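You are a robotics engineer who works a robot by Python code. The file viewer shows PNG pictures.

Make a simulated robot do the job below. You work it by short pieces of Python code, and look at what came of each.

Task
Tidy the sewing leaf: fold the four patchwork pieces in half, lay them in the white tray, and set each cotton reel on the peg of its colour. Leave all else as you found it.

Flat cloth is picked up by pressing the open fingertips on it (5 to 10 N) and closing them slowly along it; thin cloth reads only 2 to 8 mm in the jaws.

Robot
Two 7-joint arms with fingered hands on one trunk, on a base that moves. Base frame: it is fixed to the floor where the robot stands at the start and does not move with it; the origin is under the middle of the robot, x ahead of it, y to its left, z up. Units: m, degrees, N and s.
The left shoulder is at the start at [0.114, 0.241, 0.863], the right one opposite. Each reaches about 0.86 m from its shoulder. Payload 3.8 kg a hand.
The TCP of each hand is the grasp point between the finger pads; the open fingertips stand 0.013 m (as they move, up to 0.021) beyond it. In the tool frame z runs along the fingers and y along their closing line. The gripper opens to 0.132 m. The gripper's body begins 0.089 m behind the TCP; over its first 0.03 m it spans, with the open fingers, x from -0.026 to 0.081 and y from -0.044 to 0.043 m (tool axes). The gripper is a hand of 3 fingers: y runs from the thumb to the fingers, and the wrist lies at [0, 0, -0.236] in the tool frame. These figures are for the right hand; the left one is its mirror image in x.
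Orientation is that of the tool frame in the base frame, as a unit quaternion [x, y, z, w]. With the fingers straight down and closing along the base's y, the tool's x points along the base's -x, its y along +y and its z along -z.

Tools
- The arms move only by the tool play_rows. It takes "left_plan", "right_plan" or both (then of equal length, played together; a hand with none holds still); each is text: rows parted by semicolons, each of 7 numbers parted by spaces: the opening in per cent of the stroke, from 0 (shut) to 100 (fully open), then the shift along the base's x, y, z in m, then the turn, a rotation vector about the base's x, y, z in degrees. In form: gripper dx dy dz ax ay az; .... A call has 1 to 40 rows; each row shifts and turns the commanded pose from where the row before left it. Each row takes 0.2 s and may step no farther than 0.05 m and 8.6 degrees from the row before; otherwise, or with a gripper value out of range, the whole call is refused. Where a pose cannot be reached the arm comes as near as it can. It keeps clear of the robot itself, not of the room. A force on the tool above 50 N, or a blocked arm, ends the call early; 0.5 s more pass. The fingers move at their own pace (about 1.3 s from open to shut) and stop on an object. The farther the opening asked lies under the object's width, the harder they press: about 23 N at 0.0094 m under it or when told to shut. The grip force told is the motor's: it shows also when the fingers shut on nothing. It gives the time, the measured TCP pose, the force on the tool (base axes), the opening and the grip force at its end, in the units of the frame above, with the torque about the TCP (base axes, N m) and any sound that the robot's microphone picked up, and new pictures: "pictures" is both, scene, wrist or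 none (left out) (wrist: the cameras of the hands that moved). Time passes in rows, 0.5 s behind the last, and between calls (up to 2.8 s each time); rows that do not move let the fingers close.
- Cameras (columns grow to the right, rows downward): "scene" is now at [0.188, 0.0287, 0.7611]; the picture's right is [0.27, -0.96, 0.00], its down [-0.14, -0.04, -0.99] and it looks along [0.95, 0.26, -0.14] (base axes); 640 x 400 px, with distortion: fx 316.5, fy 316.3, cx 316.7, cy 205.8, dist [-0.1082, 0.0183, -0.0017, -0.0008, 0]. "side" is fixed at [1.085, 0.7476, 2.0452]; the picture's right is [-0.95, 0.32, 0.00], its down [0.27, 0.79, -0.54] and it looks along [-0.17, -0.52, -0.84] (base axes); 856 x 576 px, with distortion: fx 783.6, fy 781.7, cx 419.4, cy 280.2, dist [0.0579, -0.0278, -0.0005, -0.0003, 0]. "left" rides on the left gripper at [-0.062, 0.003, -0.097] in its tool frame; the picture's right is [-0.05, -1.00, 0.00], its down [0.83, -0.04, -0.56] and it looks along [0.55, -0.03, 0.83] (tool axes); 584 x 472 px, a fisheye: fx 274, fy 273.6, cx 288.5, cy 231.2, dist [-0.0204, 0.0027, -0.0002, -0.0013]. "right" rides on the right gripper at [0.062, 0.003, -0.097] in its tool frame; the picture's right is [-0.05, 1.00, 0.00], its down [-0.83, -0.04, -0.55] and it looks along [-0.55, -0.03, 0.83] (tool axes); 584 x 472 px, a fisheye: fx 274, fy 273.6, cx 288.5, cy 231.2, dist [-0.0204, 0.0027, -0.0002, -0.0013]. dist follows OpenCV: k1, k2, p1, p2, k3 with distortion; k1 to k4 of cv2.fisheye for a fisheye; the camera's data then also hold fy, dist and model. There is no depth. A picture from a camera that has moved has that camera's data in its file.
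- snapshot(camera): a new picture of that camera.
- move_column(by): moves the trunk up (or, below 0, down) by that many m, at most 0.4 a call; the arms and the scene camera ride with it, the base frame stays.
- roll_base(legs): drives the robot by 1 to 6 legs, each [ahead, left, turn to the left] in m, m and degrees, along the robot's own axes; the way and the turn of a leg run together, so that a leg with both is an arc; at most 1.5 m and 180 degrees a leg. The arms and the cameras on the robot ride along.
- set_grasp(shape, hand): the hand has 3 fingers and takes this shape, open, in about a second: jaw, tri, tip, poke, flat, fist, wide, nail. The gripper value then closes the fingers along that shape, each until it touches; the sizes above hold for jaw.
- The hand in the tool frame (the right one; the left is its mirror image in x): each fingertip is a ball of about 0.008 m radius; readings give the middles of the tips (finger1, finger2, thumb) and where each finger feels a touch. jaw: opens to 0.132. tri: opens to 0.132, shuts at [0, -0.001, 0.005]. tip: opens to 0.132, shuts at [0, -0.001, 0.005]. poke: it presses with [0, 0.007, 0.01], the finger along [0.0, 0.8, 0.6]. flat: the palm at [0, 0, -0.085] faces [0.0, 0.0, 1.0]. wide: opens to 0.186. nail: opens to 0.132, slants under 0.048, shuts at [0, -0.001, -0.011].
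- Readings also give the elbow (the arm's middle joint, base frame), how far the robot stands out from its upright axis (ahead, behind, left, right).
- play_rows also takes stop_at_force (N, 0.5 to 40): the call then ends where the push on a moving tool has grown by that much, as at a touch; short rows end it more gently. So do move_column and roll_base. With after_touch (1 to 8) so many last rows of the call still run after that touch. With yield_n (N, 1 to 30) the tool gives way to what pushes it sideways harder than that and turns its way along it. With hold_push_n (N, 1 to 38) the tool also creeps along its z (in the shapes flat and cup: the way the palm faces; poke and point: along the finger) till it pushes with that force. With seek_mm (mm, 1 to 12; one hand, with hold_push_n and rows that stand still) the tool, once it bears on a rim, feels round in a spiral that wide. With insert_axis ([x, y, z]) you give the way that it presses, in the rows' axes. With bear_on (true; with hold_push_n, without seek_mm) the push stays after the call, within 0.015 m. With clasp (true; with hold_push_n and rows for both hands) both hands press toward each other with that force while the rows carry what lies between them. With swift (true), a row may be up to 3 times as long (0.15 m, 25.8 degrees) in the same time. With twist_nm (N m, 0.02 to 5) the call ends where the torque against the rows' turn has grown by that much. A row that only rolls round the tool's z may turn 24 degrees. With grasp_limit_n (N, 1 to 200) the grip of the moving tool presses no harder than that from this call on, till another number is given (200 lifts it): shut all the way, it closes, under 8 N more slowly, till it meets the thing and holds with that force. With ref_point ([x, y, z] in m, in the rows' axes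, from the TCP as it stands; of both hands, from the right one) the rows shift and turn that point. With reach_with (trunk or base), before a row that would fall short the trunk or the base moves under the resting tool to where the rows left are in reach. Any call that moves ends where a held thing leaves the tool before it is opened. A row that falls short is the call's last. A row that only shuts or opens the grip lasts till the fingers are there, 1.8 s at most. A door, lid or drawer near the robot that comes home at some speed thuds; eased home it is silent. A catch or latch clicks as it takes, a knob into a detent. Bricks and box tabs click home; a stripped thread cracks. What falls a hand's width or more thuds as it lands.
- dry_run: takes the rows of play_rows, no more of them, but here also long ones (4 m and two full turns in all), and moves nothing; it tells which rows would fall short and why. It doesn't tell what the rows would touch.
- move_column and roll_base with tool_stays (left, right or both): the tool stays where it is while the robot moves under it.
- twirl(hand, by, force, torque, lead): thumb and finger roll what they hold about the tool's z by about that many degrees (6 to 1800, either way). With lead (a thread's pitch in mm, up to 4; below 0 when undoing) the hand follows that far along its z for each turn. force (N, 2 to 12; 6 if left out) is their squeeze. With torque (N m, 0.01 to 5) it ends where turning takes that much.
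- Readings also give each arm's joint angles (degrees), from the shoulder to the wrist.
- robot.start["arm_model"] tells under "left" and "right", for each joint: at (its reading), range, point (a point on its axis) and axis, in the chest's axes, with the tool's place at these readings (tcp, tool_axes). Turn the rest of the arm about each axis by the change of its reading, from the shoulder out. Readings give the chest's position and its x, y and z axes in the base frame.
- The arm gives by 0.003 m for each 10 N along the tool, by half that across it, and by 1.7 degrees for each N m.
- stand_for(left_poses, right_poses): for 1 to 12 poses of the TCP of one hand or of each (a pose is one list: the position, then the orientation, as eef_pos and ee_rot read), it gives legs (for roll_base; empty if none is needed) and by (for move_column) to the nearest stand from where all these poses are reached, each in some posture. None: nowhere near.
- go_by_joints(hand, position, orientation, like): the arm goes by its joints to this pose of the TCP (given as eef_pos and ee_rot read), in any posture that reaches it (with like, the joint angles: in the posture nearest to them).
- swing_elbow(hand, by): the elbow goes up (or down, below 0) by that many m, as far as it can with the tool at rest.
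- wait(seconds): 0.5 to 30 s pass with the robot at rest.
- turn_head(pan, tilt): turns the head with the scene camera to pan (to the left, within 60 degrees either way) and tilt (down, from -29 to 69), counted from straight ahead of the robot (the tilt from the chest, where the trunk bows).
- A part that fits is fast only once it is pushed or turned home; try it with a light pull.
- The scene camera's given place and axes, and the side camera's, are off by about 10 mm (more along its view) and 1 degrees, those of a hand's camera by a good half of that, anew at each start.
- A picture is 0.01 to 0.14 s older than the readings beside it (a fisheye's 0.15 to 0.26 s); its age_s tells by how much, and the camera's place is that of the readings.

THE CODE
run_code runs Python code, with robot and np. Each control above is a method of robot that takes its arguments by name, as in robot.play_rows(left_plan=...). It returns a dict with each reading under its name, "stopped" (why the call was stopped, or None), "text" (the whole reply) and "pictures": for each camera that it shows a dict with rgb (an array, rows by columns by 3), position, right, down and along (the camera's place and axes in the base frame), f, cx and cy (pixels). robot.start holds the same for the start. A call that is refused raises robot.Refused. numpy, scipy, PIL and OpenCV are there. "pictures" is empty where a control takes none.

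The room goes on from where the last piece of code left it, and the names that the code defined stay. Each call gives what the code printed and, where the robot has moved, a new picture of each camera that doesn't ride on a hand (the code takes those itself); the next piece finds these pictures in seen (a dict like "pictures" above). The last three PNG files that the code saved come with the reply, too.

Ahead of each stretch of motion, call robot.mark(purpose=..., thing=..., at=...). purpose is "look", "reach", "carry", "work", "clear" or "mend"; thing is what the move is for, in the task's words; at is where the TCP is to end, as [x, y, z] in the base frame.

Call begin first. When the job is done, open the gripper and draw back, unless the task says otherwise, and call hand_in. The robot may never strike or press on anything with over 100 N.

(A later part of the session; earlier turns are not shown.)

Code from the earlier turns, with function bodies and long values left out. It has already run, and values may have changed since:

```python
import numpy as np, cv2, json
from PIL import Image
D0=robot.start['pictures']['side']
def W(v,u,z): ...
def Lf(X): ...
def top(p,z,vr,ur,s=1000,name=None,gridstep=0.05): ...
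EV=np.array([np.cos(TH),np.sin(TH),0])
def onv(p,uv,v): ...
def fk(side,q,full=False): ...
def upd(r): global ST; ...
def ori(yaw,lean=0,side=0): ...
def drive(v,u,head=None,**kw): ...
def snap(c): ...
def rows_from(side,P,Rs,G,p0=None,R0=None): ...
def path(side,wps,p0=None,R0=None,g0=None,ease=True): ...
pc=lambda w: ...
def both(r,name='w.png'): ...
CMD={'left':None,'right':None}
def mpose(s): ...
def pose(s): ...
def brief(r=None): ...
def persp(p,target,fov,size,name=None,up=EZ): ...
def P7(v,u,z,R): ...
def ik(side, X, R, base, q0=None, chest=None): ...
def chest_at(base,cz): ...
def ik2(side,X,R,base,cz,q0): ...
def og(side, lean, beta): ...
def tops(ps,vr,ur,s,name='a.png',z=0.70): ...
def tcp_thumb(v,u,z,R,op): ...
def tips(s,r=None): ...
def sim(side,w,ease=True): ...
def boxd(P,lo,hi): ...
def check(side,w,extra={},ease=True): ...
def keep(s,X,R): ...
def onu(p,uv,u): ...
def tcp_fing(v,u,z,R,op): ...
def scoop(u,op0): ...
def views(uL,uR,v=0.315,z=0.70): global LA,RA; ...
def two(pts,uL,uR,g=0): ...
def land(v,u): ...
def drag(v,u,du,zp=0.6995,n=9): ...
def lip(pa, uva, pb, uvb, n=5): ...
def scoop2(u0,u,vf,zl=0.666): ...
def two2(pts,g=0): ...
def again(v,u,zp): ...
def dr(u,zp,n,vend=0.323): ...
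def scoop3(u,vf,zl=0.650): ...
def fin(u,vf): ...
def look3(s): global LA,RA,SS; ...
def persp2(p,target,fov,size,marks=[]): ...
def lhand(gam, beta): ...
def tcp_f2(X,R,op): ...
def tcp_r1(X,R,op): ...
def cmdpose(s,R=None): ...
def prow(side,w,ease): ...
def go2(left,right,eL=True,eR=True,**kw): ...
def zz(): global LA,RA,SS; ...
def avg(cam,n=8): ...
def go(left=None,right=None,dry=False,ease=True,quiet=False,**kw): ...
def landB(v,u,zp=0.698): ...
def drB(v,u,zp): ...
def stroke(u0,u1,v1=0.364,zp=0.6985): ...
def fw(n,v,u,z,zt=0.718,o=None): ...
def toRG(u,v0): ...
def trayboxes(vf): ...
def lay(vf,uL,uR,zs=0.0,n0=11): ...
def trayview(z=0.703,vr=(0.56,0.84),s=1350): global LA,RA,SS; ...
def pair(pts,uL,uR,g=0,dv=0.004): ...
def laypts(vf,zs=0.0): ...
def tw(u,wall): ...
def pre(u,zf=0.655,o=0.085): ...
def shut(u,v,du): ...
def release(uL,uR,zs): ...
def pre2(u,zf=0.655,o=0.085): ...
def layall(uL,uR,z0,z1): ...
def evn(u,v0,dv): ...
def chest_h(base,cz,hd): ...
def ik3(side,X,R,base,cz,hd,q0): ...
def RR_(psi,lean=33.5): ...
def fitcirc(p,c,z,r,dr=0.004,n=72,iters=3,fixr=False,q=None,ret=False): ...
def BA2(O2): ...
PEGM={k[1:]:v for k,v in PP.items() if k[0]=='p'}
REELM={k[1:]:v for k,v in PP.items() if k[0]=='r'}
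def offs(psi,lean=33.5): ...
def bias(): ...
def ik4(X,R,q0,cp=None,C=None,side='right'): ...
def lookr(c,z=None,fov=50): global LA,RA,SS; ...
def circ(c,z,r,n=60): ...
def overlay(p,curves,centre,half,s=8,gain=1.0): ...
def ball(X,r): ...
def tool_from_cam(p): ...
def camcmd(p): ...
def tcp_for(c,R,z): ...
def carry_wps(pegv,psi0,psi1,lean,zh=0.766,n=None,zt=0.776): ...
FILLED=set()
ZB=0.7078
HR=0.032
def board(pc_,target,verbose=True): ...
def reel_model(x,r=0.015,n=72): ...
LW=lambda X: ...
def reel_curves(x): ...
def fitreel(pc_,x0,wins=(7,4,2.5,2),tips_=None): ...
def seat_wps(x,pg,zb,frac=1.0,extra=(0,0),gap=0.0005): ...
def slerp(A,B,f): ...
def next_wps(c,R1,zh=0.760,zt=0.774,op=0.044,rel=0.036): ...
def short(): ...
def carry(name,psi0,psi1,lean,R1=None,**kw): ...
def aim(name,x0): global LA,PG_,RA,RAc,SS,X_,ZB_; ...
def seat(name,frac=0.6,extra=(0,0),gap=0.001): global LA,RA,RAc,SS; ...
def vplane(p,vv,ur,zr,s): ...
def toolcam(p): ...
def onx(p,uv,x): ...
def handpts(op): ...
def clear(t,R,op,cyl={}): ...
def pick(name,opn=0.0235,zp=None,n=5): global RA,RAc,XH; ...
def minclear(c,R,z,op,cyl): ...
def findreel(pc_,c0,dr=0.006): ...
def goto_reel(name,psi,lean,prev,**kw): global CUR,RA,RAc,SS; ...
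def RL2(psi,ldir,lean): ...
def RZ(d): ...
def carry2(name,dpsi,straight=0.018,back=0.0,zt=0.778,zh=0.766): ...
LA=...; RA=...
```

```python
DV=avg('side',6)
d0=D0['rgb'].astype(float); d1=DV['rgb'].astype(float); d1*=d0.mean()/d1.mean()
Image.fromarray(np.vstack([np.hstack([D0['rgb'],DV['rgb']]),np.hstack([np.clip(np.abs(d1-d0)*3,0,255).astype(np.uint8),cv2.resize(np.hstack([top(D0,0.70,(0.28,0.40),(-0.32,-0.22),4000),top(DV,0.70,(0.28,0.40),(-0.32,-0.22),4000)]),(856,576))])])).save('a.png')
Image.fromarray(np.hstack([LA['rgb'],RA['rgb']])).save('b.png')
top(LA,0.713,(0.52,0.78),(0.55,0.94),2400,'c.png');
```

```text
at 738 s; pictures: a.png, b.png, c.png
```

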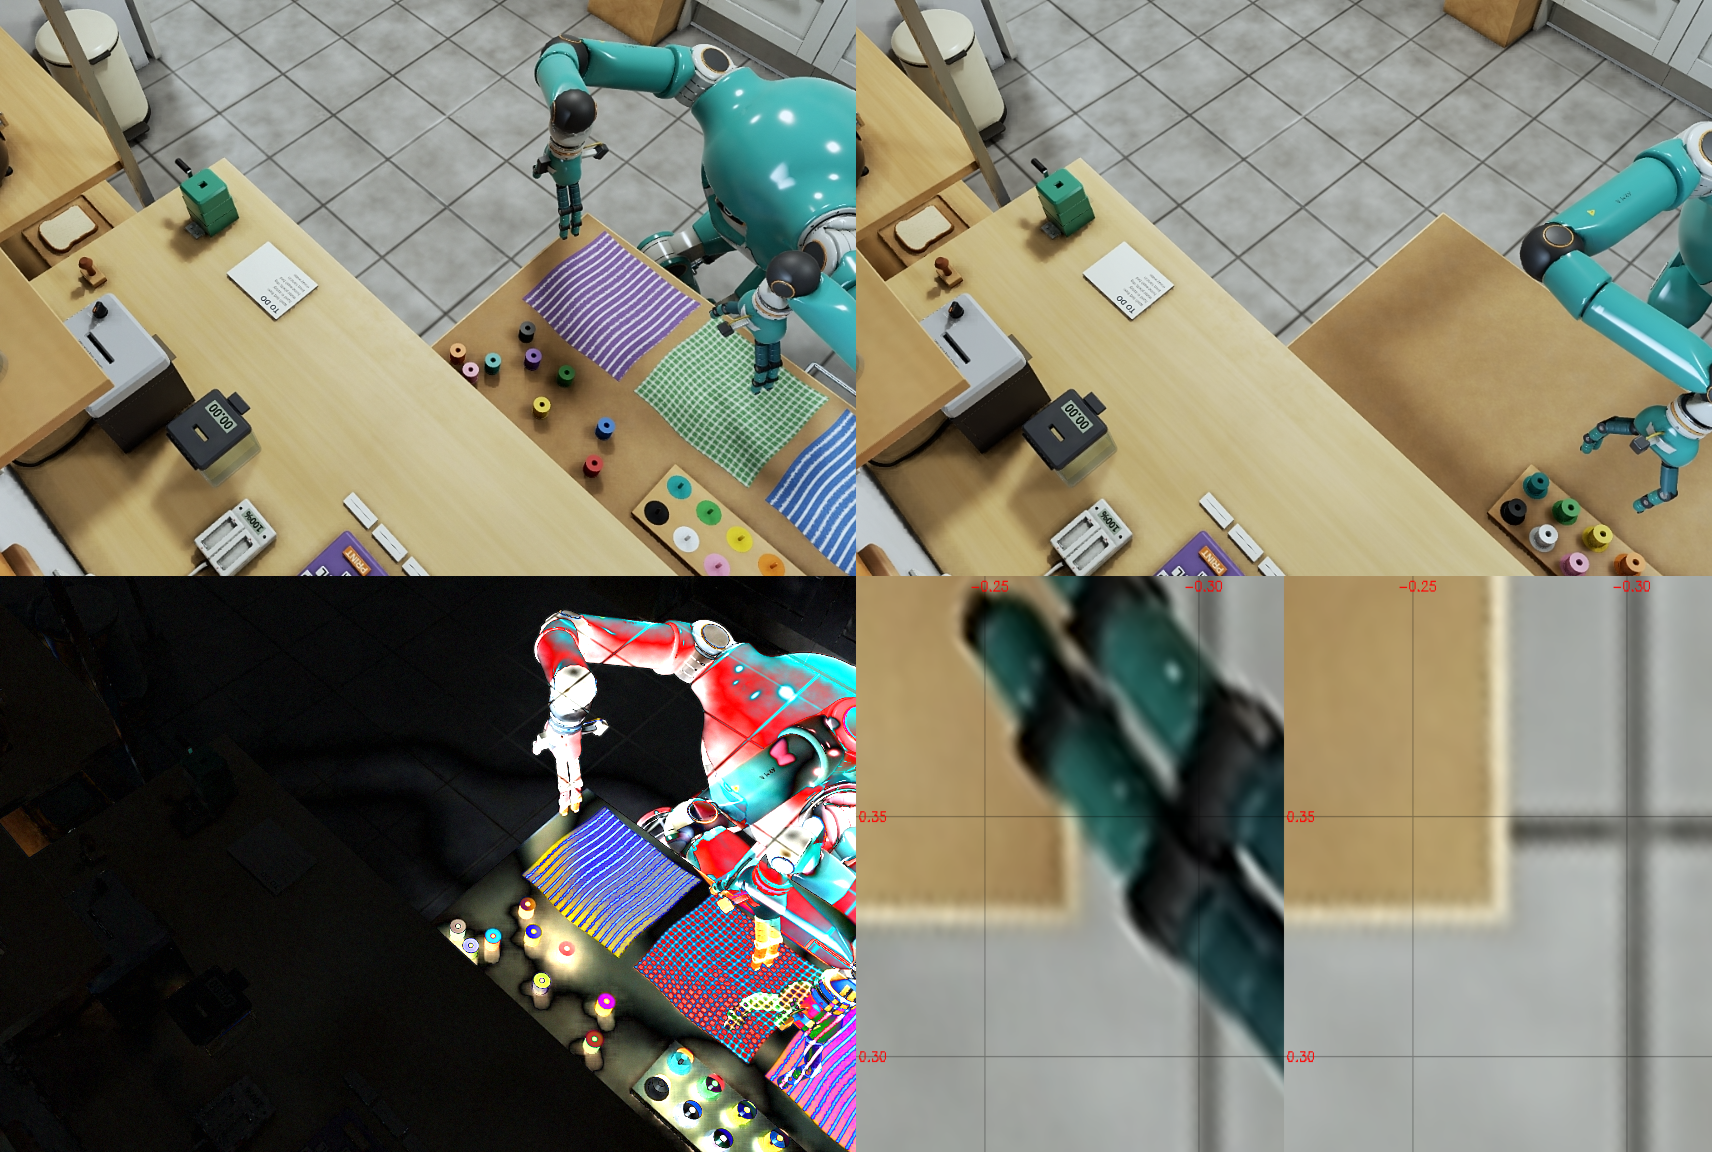

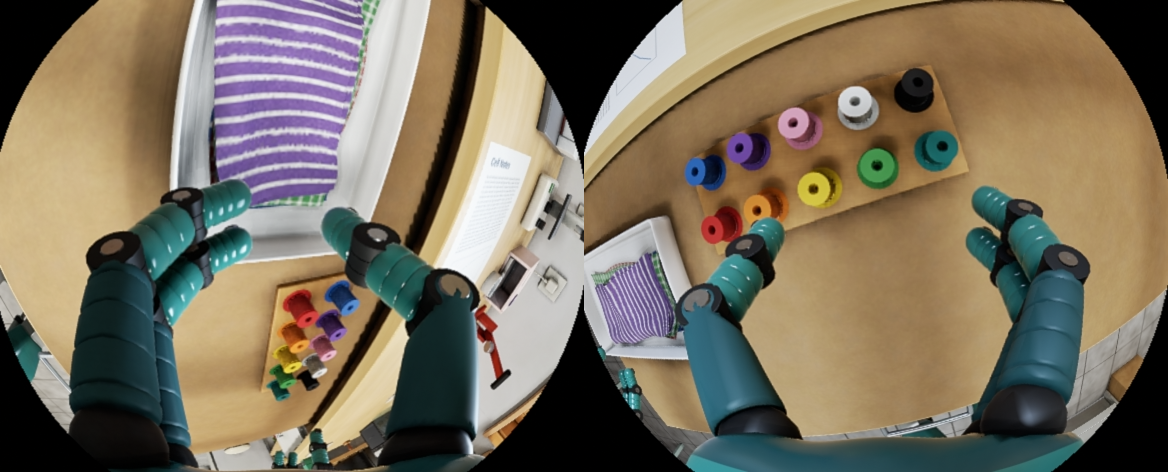

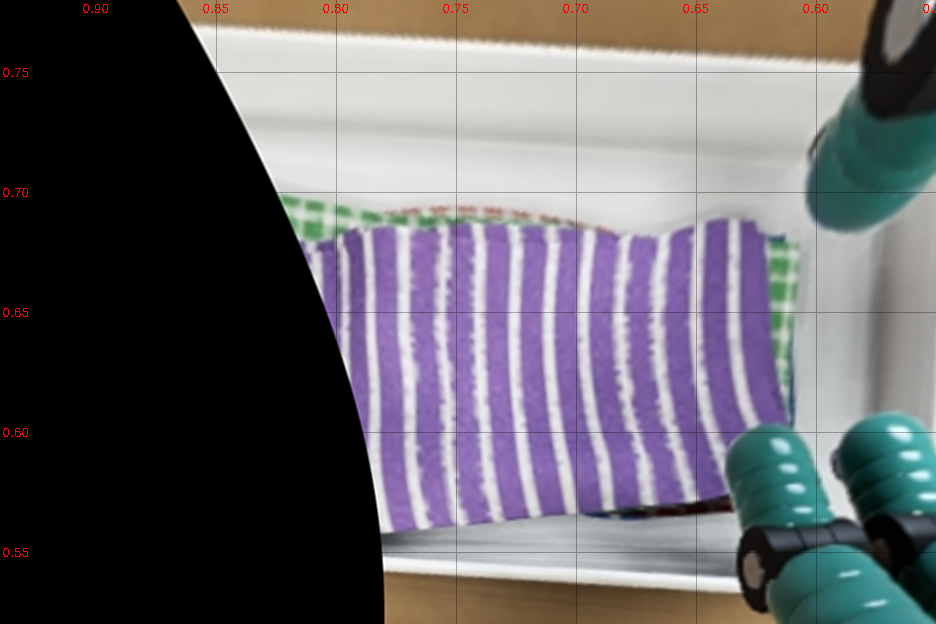

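```python
CMD['left']=None
wl=[(9,(0.48,0.69,0.92),None,100)]; wr=[(9,(0.56,0.16,0.92),None,100)]
r=go(left=wl,right=wr,dry=True)
if 'every row is in reach' in r['text']:
    robot.mark(purpose='clear',thing='sewing leaf (hands away)',at=[float(a) for a in W(0.56,0.16,0.92)])
    go(left=wl,right=wr)
    LA=avg('left',6); RA=avg('right',4); SS=avg('scene',4)
    Image.fromarray(np.hstack([persp(LA,W(0.63,0.73,0.71),80,760,up=EV),persp(RA,W(0.66,0.5,0.71),60,760)])).save('a.png')
```

```text
DRY every row is in reach
t 739.9 stopped None base [0.0485 0.2833] 39.4 chest z 1.0472
  left [0.4795 0.6889 0.9208] z [ 0.401  0.044 -0.915] y [-0.909 -0.101 -0.403] F [-0.4  0.2 -0.4] open 0.1274 gf 0.0 q [105.2, 95.2, -62.3, 123.2, -92.4, 75.4, 48.1]
  right [0.5613 0.1605 0.9193] z [ 0.393 -0.098 -0.914] y [-0.259 -0.966 -0.008] F [-0.1 -0.3  0.4] open 0.1313 gf 0.1 q [105.0, 82.4, -54.9, 133.7, -97.4, 102.0, 14.6]
  > stops so far: 1, the hardest at 52 N
at 740 s; pictures: scene, side, a.png
```

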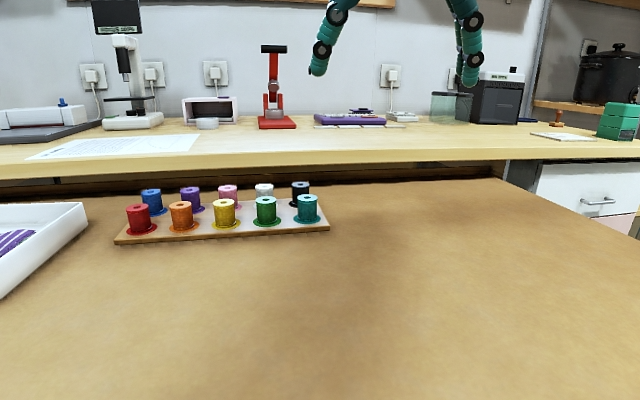

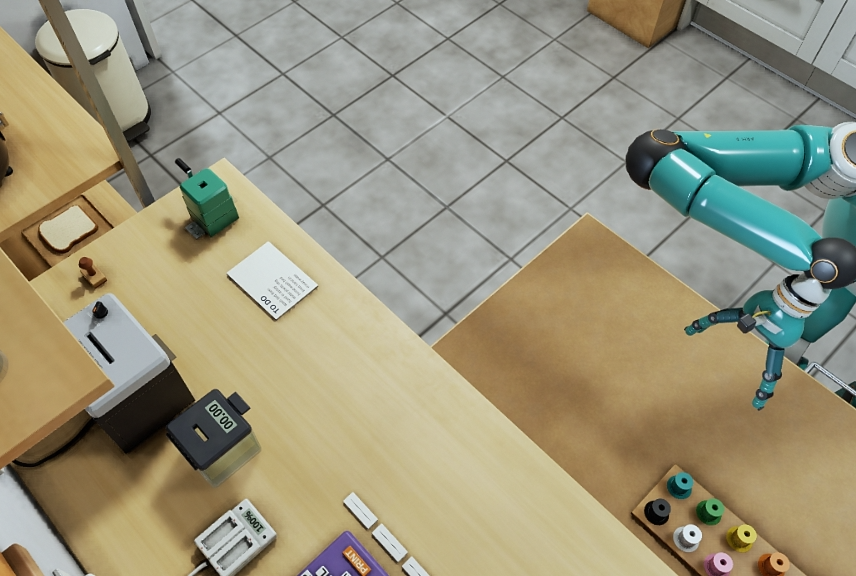

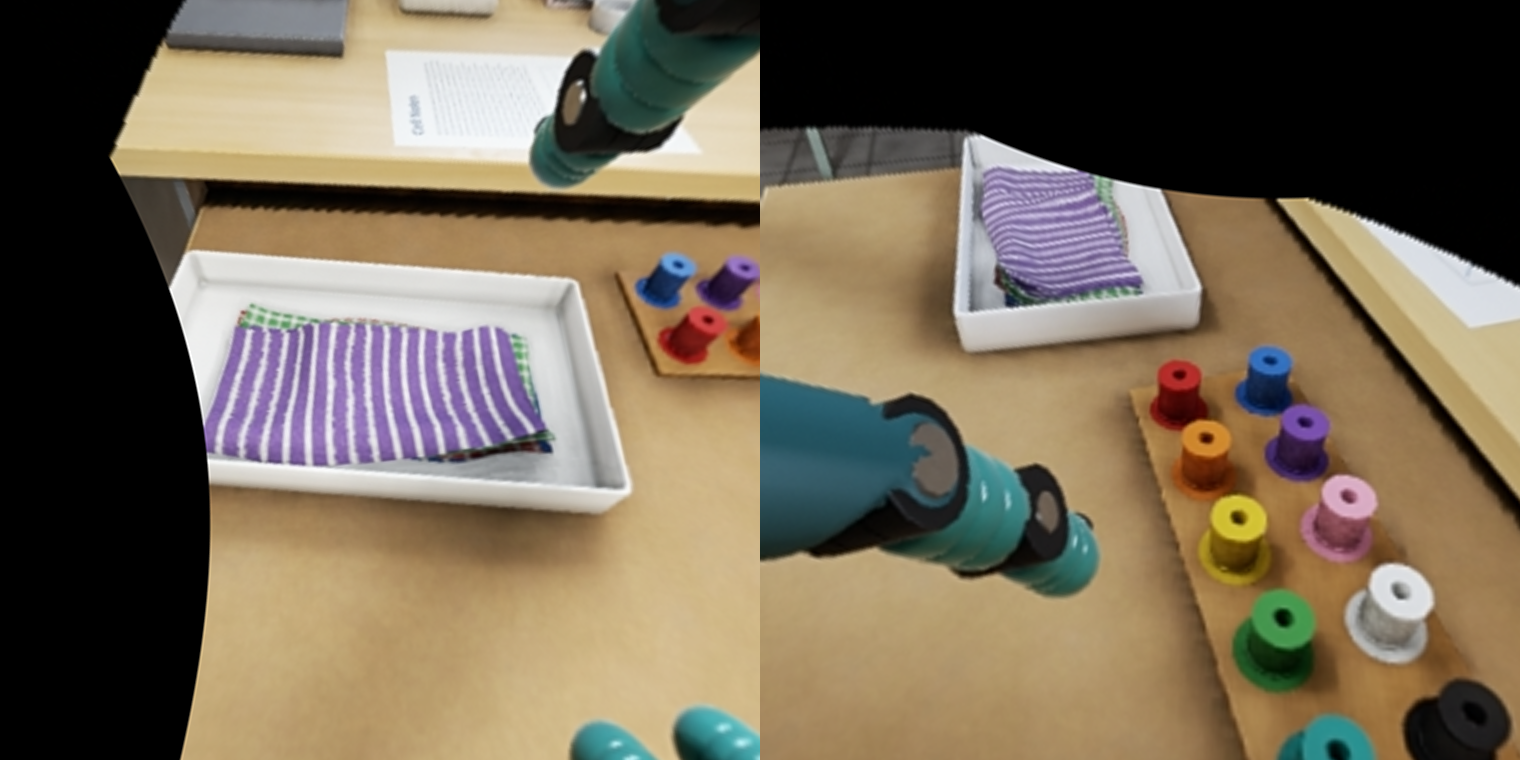

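Request:
hand_in()

```text
Handed in.
```

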